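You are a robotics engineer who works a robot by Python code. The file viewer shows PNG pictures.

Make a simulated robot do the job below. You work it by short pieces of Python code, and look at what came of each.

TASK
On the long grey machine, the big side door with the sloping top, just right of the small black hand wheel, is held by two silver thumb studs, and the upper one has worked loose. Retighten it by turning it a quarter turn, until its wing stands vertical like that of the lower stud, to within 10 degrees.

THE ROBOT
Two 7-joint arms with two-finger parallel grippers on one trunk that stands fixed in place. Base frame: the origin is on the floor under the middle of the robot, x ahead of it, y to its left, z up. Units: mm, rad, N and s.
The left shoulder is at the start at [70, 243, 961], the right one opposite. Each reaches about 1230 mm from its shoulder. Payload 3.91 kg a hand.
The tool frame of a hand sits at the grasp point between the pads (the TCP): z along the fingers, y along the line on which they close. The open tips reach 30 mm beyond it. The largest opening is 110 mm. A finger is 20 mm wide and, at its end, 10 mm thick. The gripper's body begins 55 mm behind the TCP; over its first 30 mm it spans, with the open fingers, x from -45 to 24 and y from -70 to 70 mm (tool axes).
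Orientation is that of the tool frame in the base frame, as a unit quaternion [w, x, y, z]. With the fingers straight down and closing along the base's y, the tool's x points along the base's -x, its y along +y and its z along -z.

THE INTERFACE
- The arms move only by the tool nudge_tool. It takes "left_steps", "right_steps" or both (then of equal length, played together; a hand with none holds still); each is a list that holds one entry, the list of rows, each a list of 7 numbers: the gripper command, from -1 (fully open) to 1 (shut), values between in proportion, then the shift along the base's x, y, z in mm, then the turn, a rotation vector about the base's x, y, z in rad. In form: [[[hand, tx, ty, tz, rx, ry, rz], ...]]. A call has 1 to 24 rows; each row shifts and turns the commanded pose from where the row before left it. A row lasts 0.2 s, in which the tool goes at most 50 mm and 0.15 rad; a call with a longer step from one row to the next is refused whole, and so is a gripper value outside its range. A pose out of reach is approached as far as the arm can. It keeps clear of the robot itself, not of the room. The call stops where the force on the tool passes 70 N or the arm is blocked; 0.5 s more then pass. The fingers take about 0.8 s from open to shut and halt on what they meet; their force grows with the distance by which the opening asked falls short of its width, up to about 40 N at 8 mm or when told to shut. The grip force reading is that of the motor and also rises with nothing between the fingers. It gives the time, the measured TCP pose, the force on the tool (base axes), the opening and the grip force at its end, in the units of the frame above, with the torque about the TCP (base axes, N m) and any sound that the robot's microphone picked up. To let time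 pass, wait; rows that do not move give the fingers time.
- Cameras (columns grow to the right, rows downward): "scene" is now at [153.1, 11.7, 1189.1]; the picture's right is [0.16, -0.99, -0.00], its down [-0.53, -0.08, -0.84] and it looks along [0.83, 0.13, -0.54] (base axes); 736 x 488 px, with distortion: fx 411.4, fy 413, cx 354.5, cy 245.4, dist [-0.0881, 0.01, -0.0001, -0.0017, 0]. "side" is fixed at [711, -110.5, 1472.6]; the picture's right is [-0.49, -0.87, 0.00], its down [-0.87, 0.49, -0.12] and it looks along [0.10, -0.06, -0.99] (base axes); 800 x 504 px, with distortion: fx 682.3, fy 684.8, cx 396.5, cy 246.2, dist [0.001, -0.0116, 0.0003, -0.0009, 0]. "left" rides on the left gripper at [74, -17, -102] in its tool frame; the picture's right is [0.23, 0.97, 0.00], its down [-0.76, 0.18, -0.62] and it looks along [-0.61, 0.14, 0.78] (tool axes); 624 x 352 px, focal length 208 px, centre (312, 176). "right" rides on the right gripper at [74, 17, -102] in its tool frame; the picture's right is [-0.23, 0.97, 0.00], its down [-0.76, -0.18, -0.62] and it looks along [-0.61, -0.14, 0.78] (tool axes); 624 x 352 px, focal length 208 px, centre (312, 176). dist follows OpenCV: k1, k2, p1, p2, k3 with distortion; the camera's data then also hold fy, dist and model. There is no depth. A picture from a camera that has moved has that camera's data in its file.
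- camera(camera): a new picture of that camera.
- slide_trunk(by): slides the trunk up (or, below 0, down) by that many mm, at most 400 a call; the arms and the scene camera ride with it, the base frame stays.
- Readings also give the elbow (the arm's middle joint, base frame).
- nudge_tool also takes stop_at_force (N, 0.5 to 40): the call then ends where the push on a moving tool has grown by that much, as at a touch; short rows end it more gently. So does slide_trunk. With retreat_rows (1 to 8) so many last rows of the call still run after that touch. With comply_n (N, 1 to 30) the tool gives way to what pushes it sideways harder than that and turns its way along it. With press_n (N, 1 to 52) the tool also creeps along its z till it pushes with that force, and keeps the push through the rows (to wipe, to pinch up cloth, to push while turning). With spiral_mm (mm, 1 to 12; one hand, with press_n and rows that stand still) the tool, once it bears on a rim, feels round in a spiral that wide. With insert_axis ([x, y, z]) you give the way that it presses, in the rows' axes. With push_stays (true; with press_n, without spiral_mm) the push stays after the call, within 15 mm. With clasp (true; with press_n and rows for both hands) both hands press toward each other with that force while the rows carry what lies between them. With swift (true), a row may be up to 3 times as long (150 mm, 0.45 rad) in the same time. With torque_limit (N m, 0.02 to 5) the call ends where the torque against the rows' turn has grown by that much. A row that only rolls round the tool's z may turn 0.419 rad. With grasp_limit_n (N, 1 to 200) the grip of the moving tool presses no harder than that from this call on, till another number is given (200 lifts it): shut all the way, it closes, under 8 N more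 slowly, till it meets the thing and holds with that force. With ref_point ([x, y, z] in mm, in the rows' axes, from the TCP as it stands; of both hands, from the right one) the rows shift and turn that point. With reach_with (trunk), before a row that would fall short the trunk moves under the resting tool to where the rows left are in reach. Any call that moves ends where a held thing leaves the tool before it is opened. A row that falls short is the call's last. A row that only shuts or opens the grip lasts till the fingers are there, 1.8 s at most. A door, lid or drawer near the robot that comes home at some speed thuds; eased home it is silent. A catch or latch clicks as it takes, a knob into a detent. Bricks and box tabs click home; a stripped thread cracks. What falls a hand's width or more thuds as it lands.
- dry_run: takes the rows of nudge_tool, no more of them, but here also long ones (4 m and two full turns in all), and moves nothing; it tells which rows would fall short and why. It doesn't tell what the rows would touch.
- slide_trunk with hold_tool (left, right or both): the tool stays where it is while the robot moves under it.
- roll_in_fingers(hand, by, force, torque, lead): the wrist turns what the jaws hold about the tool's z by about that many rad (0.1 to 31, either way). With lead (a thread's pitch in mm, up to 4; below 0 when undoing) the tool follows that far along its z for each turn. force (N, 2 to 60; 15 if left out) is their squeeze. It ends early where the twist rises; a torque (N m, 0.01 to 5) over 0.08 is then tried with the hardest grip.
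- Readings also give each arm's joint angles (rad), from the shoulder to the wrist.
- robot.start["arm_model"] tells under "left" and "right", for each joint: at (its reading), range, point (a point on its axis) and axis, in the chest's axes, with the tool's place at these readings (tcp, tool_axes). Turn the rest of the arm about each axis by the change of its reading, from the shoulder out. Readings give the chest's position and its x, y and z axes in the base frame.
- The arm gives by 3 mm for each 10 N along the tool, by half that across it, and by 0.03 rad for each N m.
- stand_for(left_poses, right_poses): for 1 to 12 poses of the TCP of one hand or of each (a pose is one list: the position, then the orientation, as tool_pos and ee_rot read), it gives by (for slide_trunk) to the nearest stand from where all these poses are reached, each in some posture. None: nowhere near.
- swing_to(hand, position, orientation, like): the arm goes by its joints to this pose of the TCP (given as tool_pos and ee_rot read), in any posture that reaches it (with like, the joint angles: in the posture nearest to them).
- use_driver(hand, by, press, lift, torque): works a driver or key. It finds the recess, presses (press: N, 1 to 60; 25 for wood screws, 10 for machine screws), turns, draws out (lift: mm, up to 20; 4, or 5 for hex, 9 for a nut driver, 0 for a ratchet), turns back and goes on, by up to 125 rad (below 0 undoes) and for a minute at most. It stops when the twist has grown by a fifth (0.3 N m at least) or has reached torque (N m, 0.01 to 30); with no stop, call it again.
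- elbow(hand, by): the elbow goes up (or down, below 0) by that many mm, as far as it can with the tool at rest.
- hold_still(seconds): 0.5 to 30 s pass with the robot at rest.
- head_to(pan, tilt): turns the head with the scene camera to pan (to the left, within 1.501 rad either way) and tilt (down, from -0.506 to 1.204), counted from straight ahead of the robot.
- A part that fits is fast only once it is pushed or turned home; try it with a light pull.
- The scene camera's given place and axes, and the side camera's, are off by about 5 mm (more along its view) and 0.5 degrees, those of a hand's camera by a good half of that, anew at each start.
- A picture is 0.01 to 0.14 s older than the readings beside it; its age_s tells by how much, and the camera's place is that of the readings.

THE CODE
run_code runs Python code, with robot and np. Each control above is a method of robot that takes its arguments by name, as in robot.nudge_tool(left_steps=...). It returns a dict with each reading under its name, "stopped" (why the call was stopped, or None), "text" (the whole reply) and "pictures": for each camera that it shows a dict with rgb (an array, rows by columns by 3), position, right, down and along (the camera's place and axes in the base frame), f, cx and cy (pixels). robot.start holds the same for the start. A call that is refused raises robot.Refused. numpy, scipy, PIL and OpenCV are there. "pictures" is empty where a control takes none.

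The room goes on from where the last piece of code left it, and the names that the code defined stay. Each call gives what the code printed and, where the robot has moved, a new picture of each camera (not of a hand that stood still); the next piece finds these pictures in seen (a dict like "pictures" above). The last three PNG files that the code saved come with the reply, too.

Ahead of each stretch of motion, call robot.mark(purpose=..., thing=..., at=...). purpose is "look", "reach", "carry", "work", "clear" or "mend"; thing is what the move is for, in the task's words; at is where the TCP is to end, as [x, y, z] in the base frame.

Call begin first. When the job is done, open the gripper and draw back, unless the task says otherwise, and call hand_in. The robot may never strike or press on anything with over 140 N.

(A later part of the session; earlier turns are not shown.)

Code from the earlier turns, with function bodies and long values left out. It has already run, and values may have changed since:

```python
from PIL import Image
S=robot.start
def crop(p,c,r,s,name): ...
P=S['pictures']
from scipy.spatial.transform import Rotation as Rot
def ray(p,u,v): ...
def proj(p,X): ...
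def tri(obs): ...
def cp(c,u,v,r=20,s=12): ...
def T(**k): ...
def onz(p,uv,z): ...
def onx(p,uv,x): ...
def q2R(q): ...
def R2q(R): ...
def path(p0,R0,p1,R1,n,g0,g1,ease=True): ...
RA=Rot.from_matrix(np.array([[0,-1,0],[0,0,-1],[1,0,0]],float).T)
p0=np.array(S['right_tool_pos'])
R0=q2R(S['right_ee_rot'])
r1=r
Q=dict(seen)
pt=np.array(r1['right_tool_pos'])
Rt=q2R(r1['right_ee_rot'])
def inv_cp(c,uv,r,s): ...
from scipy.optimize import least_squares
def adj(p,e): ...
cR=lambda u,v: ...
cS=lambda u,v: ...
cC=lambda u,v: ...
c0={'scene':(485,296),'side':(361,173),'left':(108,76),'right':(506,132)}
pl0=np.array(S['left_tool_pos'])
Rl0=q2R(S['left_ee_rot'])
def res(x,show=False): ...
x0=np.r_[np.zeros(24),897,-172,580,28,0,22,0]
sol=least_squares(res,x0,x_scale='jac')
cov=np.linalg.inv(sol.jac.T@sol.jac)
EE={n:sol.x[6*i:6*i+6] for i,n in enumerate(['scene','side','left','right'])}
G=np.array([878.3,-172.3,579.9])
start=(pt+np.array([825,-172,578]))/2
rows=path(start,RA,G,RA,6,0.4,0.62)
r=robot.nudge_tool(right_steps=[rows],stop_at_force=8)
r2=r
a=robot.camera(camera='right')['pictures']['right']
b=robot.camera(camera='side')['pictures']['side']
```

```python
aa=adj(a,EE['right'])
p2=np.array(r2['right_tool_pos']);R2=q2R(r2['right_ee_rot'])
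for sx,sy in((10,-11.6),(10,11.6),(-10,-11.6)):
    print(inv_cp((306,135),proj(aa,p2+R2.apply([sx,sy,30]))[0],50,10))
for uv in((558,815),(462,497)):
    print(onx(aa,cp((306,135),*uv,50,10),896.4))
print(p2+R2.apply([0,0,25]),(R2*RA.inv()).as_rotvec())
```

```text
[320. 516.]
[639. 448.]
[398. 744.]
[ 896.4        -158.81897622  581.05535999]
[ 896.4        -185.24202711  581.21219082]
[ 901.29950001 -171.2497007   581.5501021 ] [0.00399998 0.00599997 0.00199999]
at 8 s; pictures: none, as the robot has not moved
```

```python
robot.mark(purpose="reach",thing="upper thumb stud",at=[878,-172.1,580.8])
r=robot.nudge_tool(right_steps=[[[1,1.8,-0.8,-0.8,0,0,0],[1,0,0,0,0,0,0],[1,0,0,0,0,0,0],[1,0,0,0,0,0,0]]]);print(r['text'])
r3=r
a=robot.camera(camera='right')['pictures']['right']
Image.fromarray(crop(a,(306,135),50,10,'')).save('a.png')
```

```text
time_s: 8.9
left_tool_pos: [837.1, 121.1, 807.9]
left_ee_rot: [0.0, 0.001, 1.0, 0.001]
left_contact_force: [0.5, -0.4, -0.7]
left_mean force: [-0.22, -0.06, 0.02]
left_wrist_torque: [0.02, -0.01, 0.02]
left_finger_gap: 110.0
left_gripper_force: 0.0
left_joint angles: [1.194, 0.492, -0.929, 1.63, 1.223, -2.018, 0.946]
left_elbow: [535.0, 471.7, 799.7]
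right_tool_pos: [877.3, -172.2, 579.8]
right_ee_rot: [-0.5, 0.501, -0.501, 0.498]
right_contact_force: [-7.1, -0.8, 1.4]
right_mean force: [-6.44, -0.03, 1.56]
right_wrist_torque: [-0.01, -0.2, 0.14]
right_finger_gap: 7.8
right_gripper_force: 40.0
right_joint angles: [0.946, 0.735, -1.468, 1.761, -0.649, -1.073, 0.257]
right_elbow: [417.7, -578.5, 716.0]
right joints allow a turn about the tool's z of: [4.538, -3.84]
trunk travel left (down, up): [-406.0, 534.0]
chest position: [9.7, -1.2, 960.8]
chest axes: [[1.0, 0.0, -0.0097], [0.0, 1.0, 0.0007], [0.0097, -0.0007, 1.0]]
head pan, tilt: [0.157, 0.56]
at 9 s; pictures: scene, right, side, a.png
```

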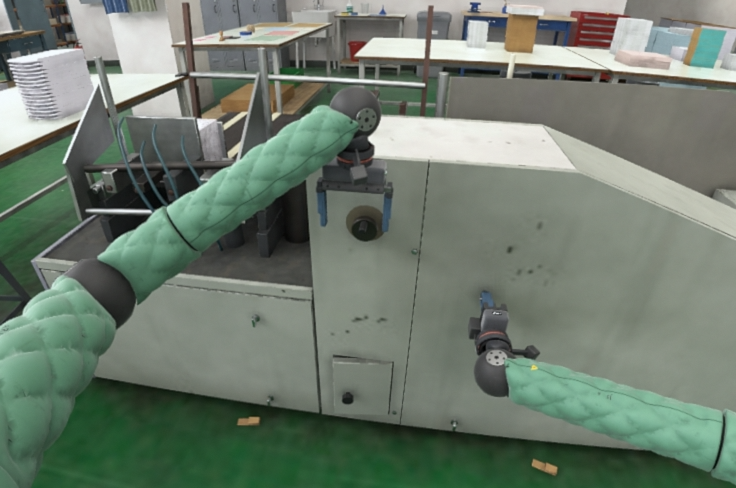

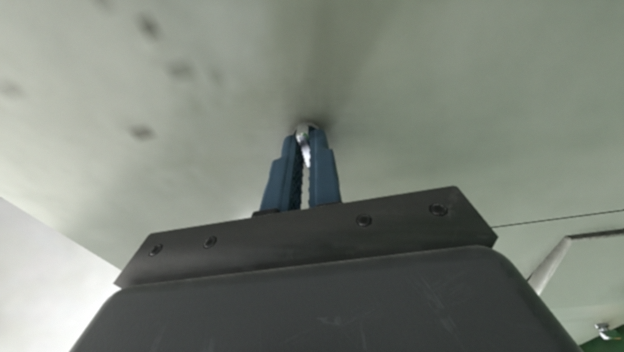

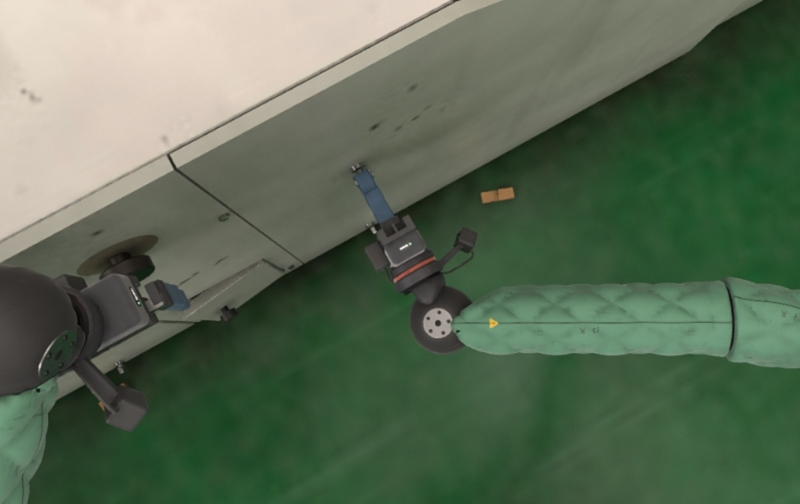

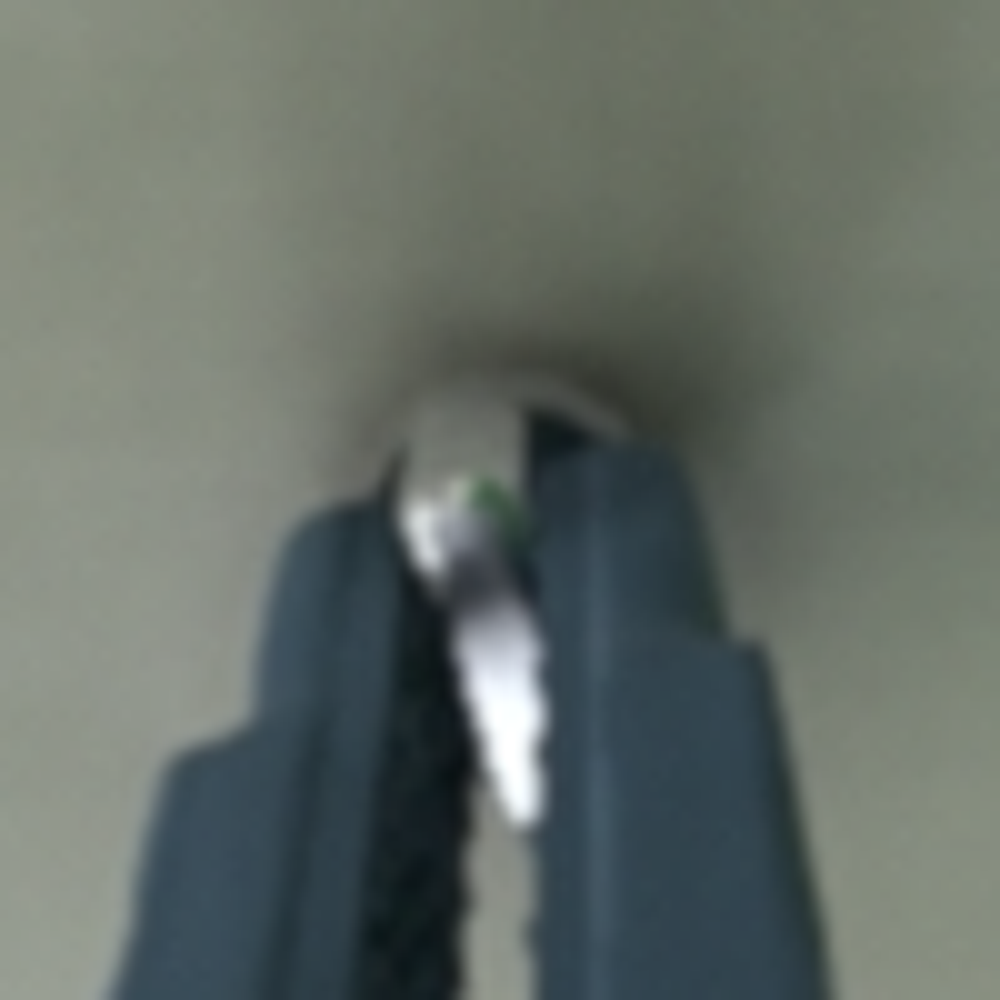

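```python
robot.mark(purpose="work",thing="upper thumb stud",at=[877,-172.2,580])
rows=path([0,0,0],RA,[-0.8,0,0.2],Rot.from_rotvec([np.pi/2,0,0])*RA,14,1,1)
r=robot.nudge_tool(right_steps=[rows],torque_limit=0.6);print(r['text'])
r4=r
print(np.degrees((q2R(r['right_ee_rot'])*RA.inv()).as_rotvec()))
a=robot.camera(camera='right')['pictures']['right'];b=robot.camera(camera='side')['pictures']['side']
Image.fromarray(crop(a,(306,135),50,10,'')).save('a.png')
Image.fromarray(crop(b,(365,180),25,20,'')).save('b.png')
```

```text
time_s: 9.8
left_tool_pos: [837.9, 121.7, 808.9]
left_ee_rot: [0.0, 0.001, 1.0, 0.001]
left_contact_force: [0.3, 0.3, 0.0]
left_wrist_torque: [0.0, 0.01, -0.01]
left_finger_gap: 110.0
left_gripper_force: 0.0
left_joint angles: [1.194, 0.492, -0.929, 1.63, 1.223, -2.018, 0.948]
left_elbow: [534.3, 471.8, 800.5]
right_tool_pos: [877.3, -172.3, 579.6]
right_ee_rot: [0.502, -0.5, 0.499, -0.499]
right_contact_force: [-0.7, 2.1, 0.2]
right_wrist_torque: [-0.36, -0.13, 0.0]
right_finger_gap: 7.8
right_gripper_force: 39.7
right_joint angles: [0.935, 0.735, -1.456, 1.763, -0.66, -1.07, 0.257]
right_elbow: [415.0, -579.6, 708.9]
right joints allow a turn about the tool's z of: [4.538, -3.84]
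trunk travel left (down, up): [-407.0, 533.0]
chest position: [10.4, -1.0, 960.7]
chest axes: [[0.9999, 0.0002, -0.0103], [-0.0002, 1.0, 0.0006], [0.0103, -0.0006, 0.9999]]
head pan, tilt: [0.157, 0.56]
stopped in row 3 (right hand): the torque grew by the amount asked; the commanded pose is now the measured one
[ 0.11459133 -0.11459133  0.22918266]
at 10 s; pictures: scene, side, a.png, b.png
```

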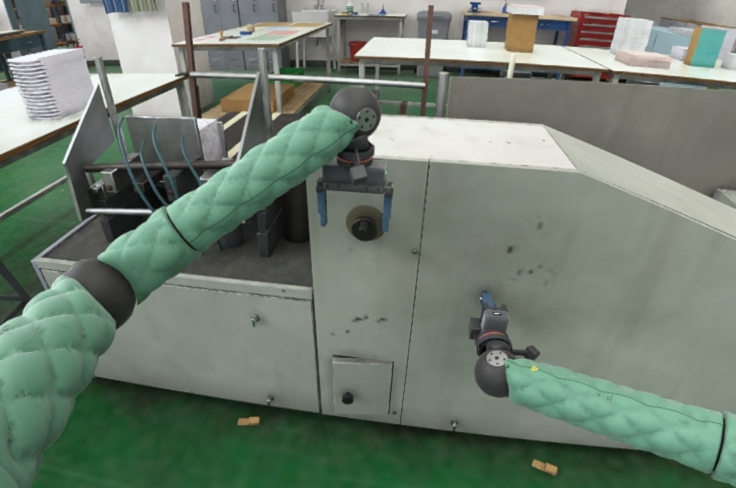

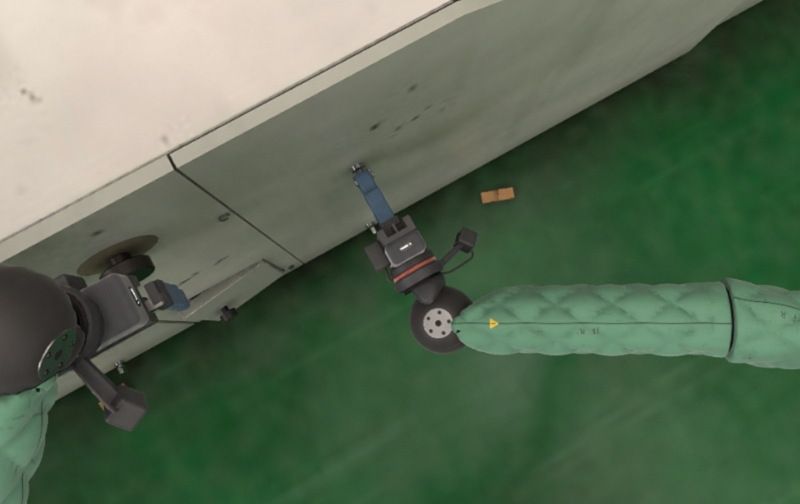

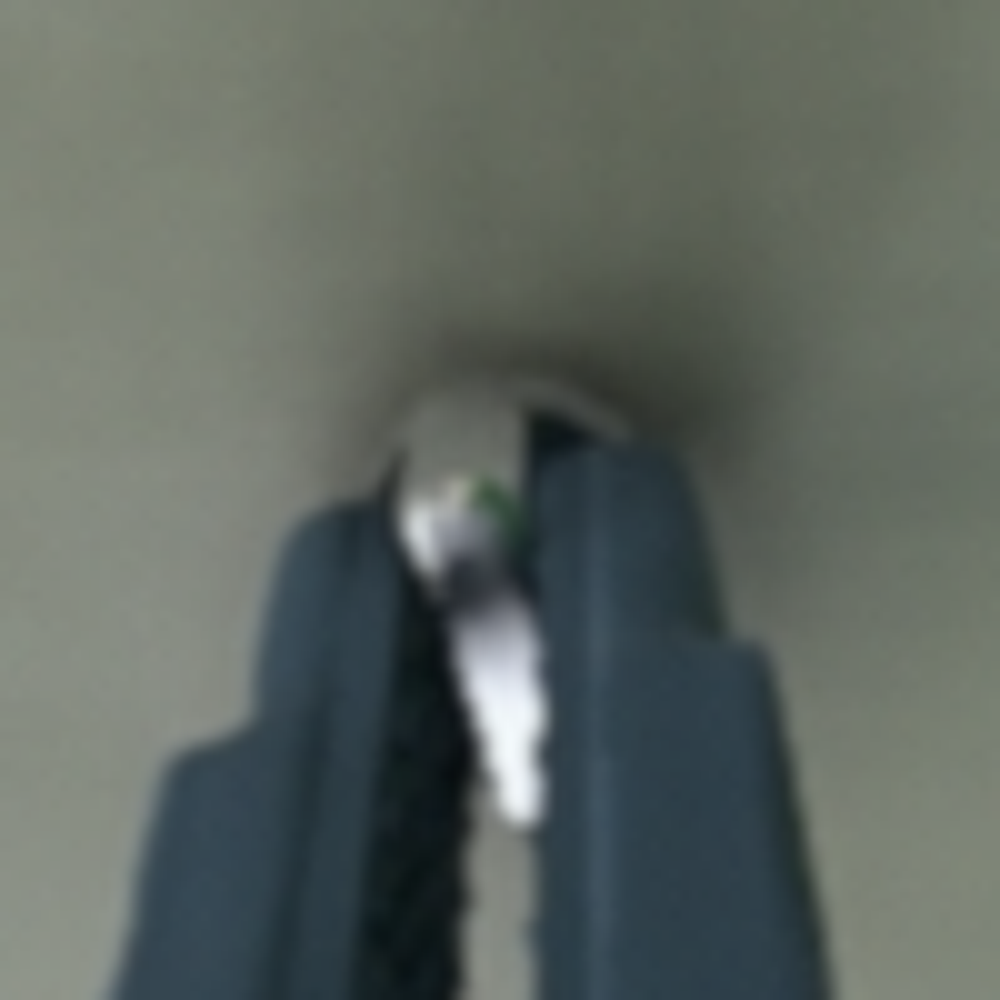

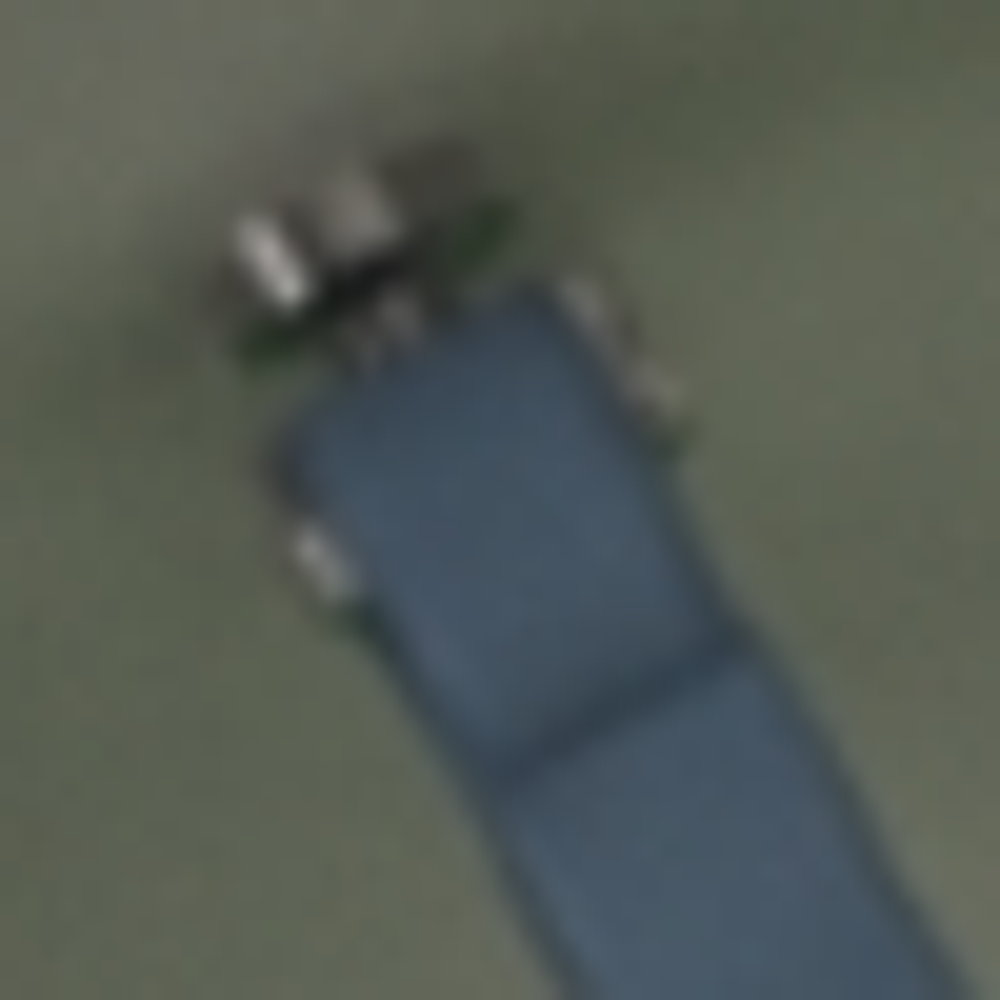

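```python
Rn=q2R(r4['right_ee_rot'])
rows=path([0,0,0],Rn,[0,0,0.2],Rot.from_rotvec([-np.pi/2,0,0])*RA,18,1,1)
d=robot.dry_run(right_steps=[rows+[[0.4,-120,0,0,0,0,0]]]);print(d['text'])
if 'every row is in reach' in d['text']:
    robot.mark(purpose="work",thing="upper thumb stud",at=[877,-172.2,580])
    r=robot.nudge_tool(right_steps=[rows],torque_limit=0.85);print(r['text'])
    r5=r
    print(np.degrees((q2R(r['right_ee_rot'])*RA.inv()).as_rotvec()))
    a=robot.camera(camera='right')['pictures']['right'];b=robot.camera(camera='side')['pictures']['side']
    Image.fromarray(crop(a,(306,135),50,10,'')).save('a.png')
    Image.fromarray(crop(b,(365,180),25,20,'')).save('b.png')
```

```text
every row is in reach
time_s: 13.7
left_tool_pos: [837.6, 121.2, 809.4]
left_ee_rot: [0.0, 0.001, 1.0, 0.001]
left_contact_force: [-0.4, 0.2, 1.1]
left_wrist_torque: [-0.01, -0.03, 0.03]
left_finger_gap: 110.0
left_gripper_force: 0.0
left_joint angles: [1.194, 0.494, -0.929, 1.632, 1.223, -2.019, 0.948]
left_elbow: [537.3, 471.7, 803.2]
right_tool_pos: [877.4, -172.3, 579.1]
right_ee_rot: [-0.004, 0.707, -0.006, 0.707]
right_contact_force: [-1.8, -1.3, 1.0]
right_wrist_torque: [0.01, 0.26, -0.03]
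right_finger_gap: 7.8
right_gripper_force: 39.9
right_joint angles: [1.251, 0.71, -1.88, 1.763, -0.557, -1.222, -1.077]
right_elbow: [478.0, -570.4, 816.7]
right joints allow a turn about the tool's z of: [6.109, -2.269]
trunk travel left (down, up): [-407.0, 533.0]
chest position: [9.6, -0.5, 961.5]
chest axes: [[0.9999, -0.0001, -0.0106], [0.0002, 1.0, 0.0008], [0.0106, -0.0008, 0.9999]]
head pan, tilt: [0.157, 0.56]
heard: click
[-89.18954171   0.12705063  -0.12705063]
at 14 s; pictures: scene, right, side, a.png, b.png
```

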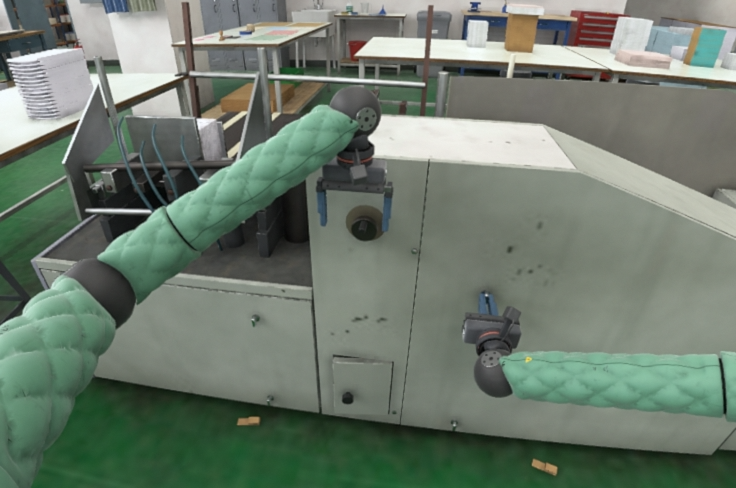

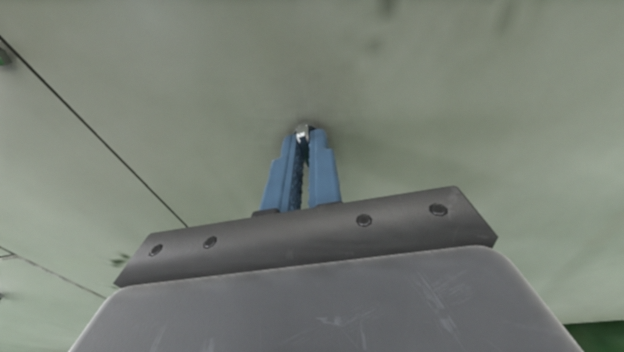

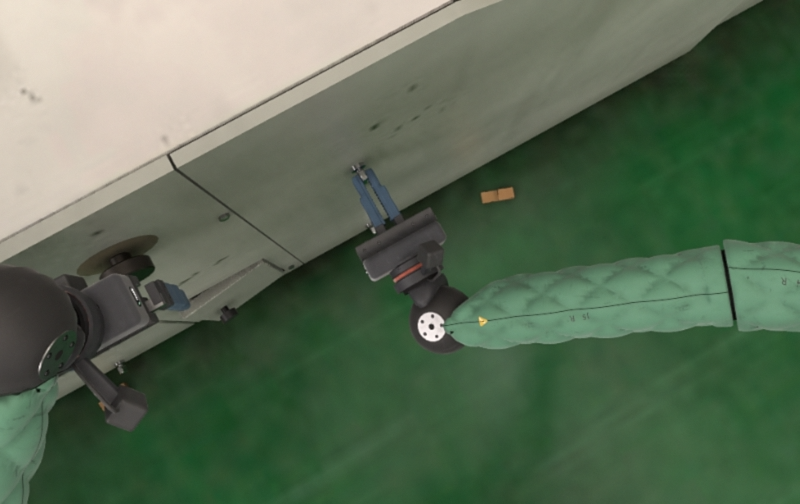

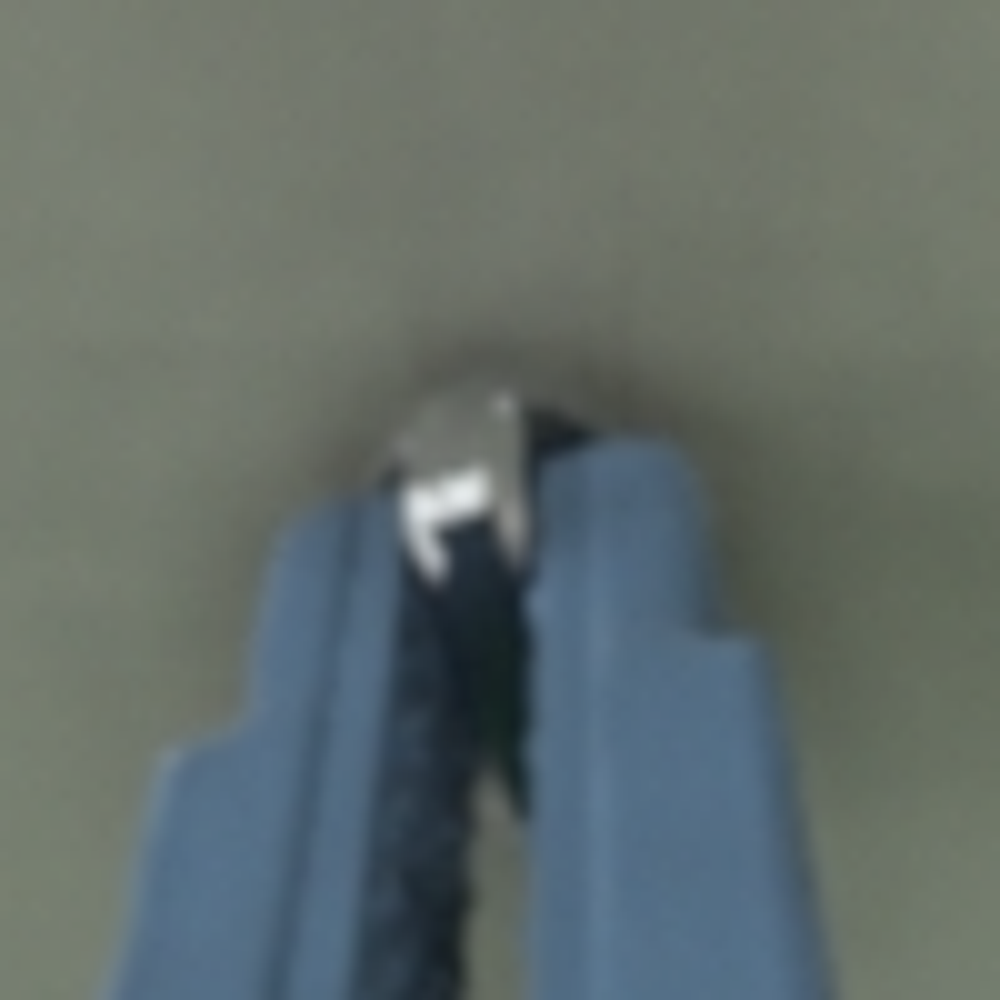

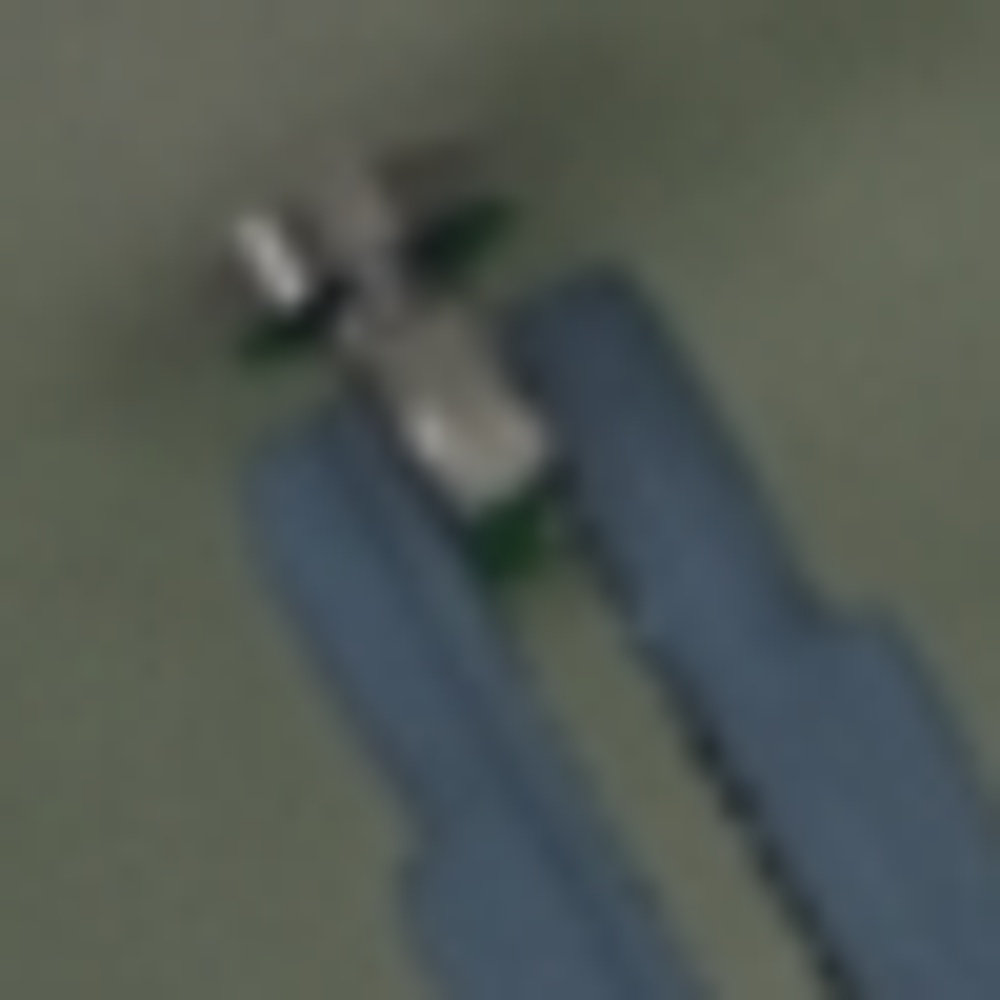

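```python
robot.mark(purpose="clear",thing="upper thumb stud",at=[767,-172,579])
rows=[[0.4,0,0,0,0,0,0]]+path([0,0,0],RA,[-110,0,0],RA,6,0.4,-1)
rows[-1][0]=-1.0
r=robot.nudge_tool(right_steps=[rows]);print(r['text'])
r6=r
a=robot.camera(camera='right')['pictures']['right'];b=robot.camera(camera='side')['pictures']['side']
u=proj(adj(a,EE['right']),[900,-172.3,580])[0].round().astype(int);print(u)
Image.fromarray(crop(a,tuple(u),25,20,'')).save('a.png')
Image.fromarray(crop(b,(367,200),50,10,'')).save('b.png')
for ang in(-10,0,10):
    d=np.array([0,np.sin(np.radians(ang)),np.cos(np.radians(ang))])*14
    print(ang,[inv_cp(u,proj(adj(a,EE['right']),np.array([896.4,-172.3,580])+s*d)[0],25,20) for s in(1,-1)])
```

```text
time_s: 15.7
left_tool_pos: [837.6, 121.4, 809.1]
left_ee_rot: [0.0, 0.001, 1.0, 0.001]
left_contact_force: [-0.1, 0.5, 0.3]
left_wrist_torque: [0.01, 0.0, 0.03]
left_finger_gap: 110.0
left_gripper_force: 0.0
left_joint angles: [1.192, 0.492, -0.929, 1.63, 1.223, -2.018, 0.946]
left_elbow: [537.3, 471.7, 803.2]
right_tool_pos: [767.9, -171.8, 579.7]
right_ee_rot: [-0.007, 0.708, -0.007, 0.706]
right_contact_force: [-0.7, 0.5, 0.1]
right_wrist_torque: [0.0, 0.01, 0.01]
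right_finger_gap: 109.9
right_gripper_force: 0.1
right_joint angles: [1.206, 0.794, -1.915, 1.99, -0.614, -1.377, -1.126]
right_elbow: [443.5, -603.9, 804.3]
right joints allow a turn about the tool's z of: [6.109, -2.269]
trunk travel left (down, up): [-407.0, 533.0]
chest position: [9.9, -0.4, 961.1]
chest axes: [[0.9999, 0.0001, -0.01], [-0.0001, 1.0, 0.0009], [0.01, -0.0009, 0.9999]]
head pan, tilt: [0.157, 0.56]
[308  97]
-10 [array([485., 266.]), array([529., 776.])]
0 [array([440., 273.]), array([570., 769.])]
10 [array([398., 289.]), array([610., 755.])]
at 16 s; pictures: scene, right, side, a.png, b.png
```

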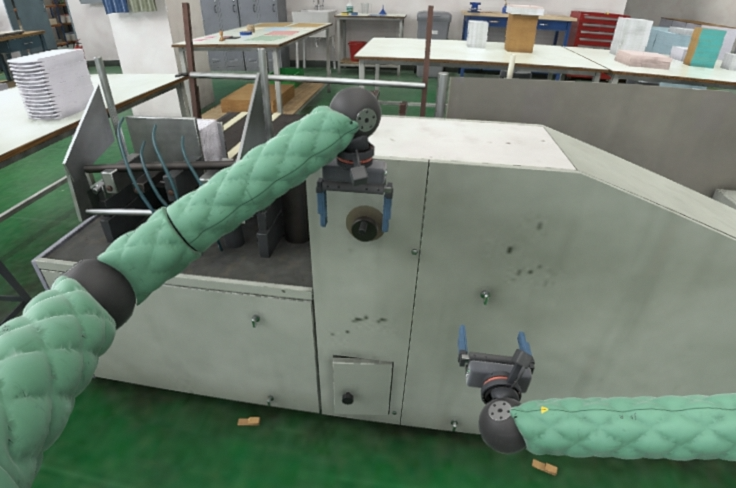

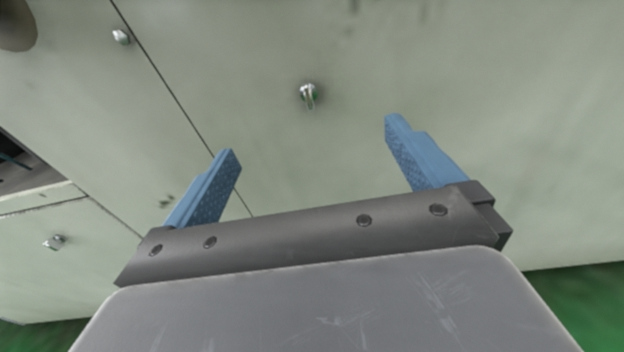

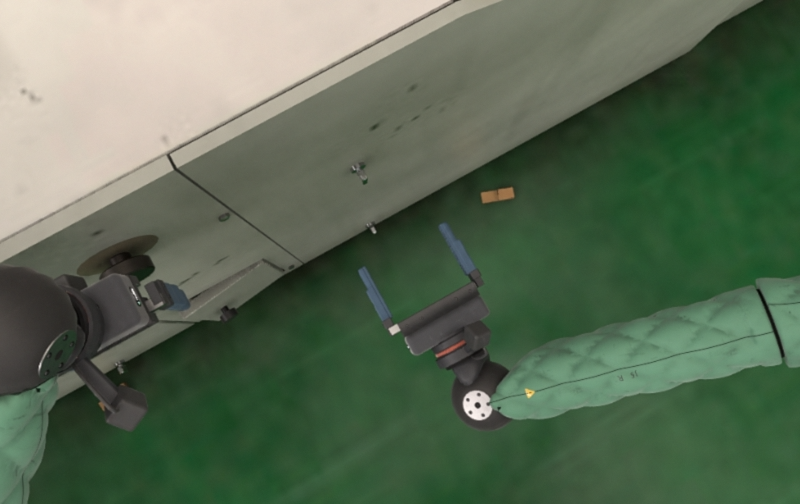

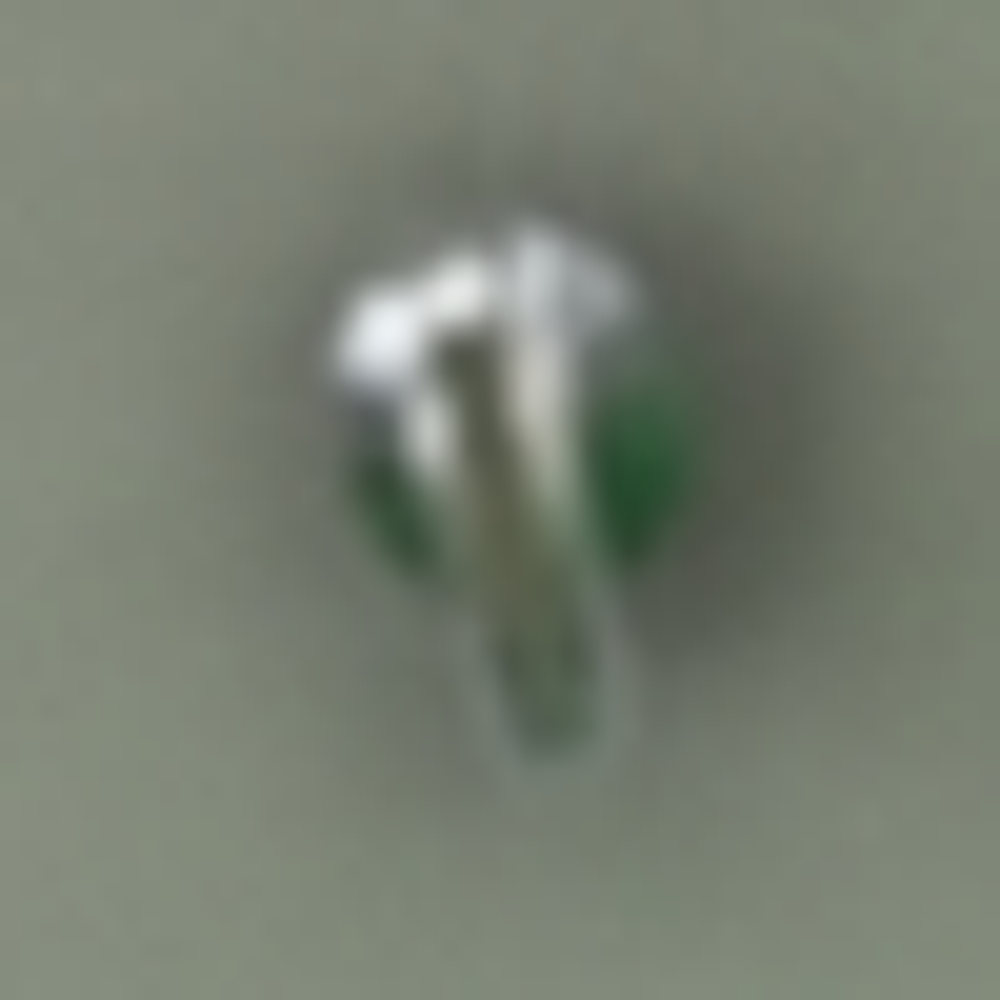

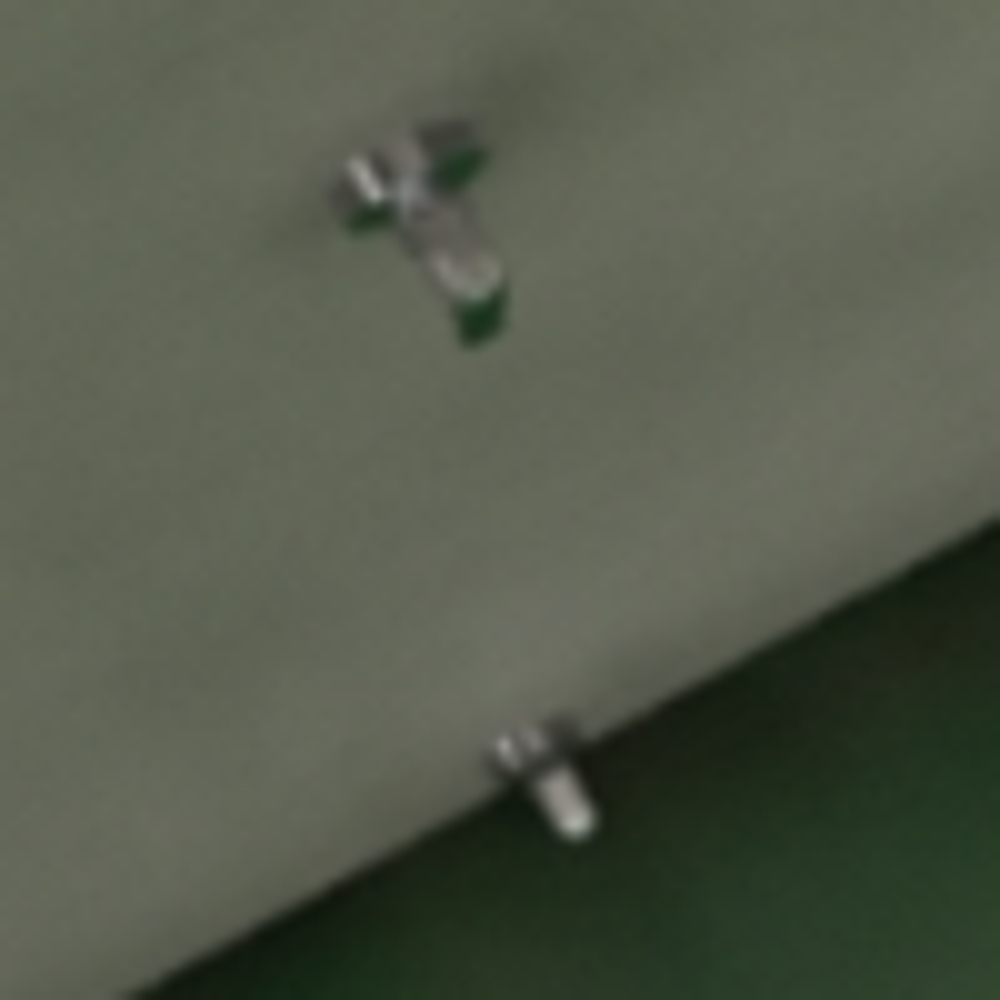

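Request:
hand_in()

```text
Handed in.
```

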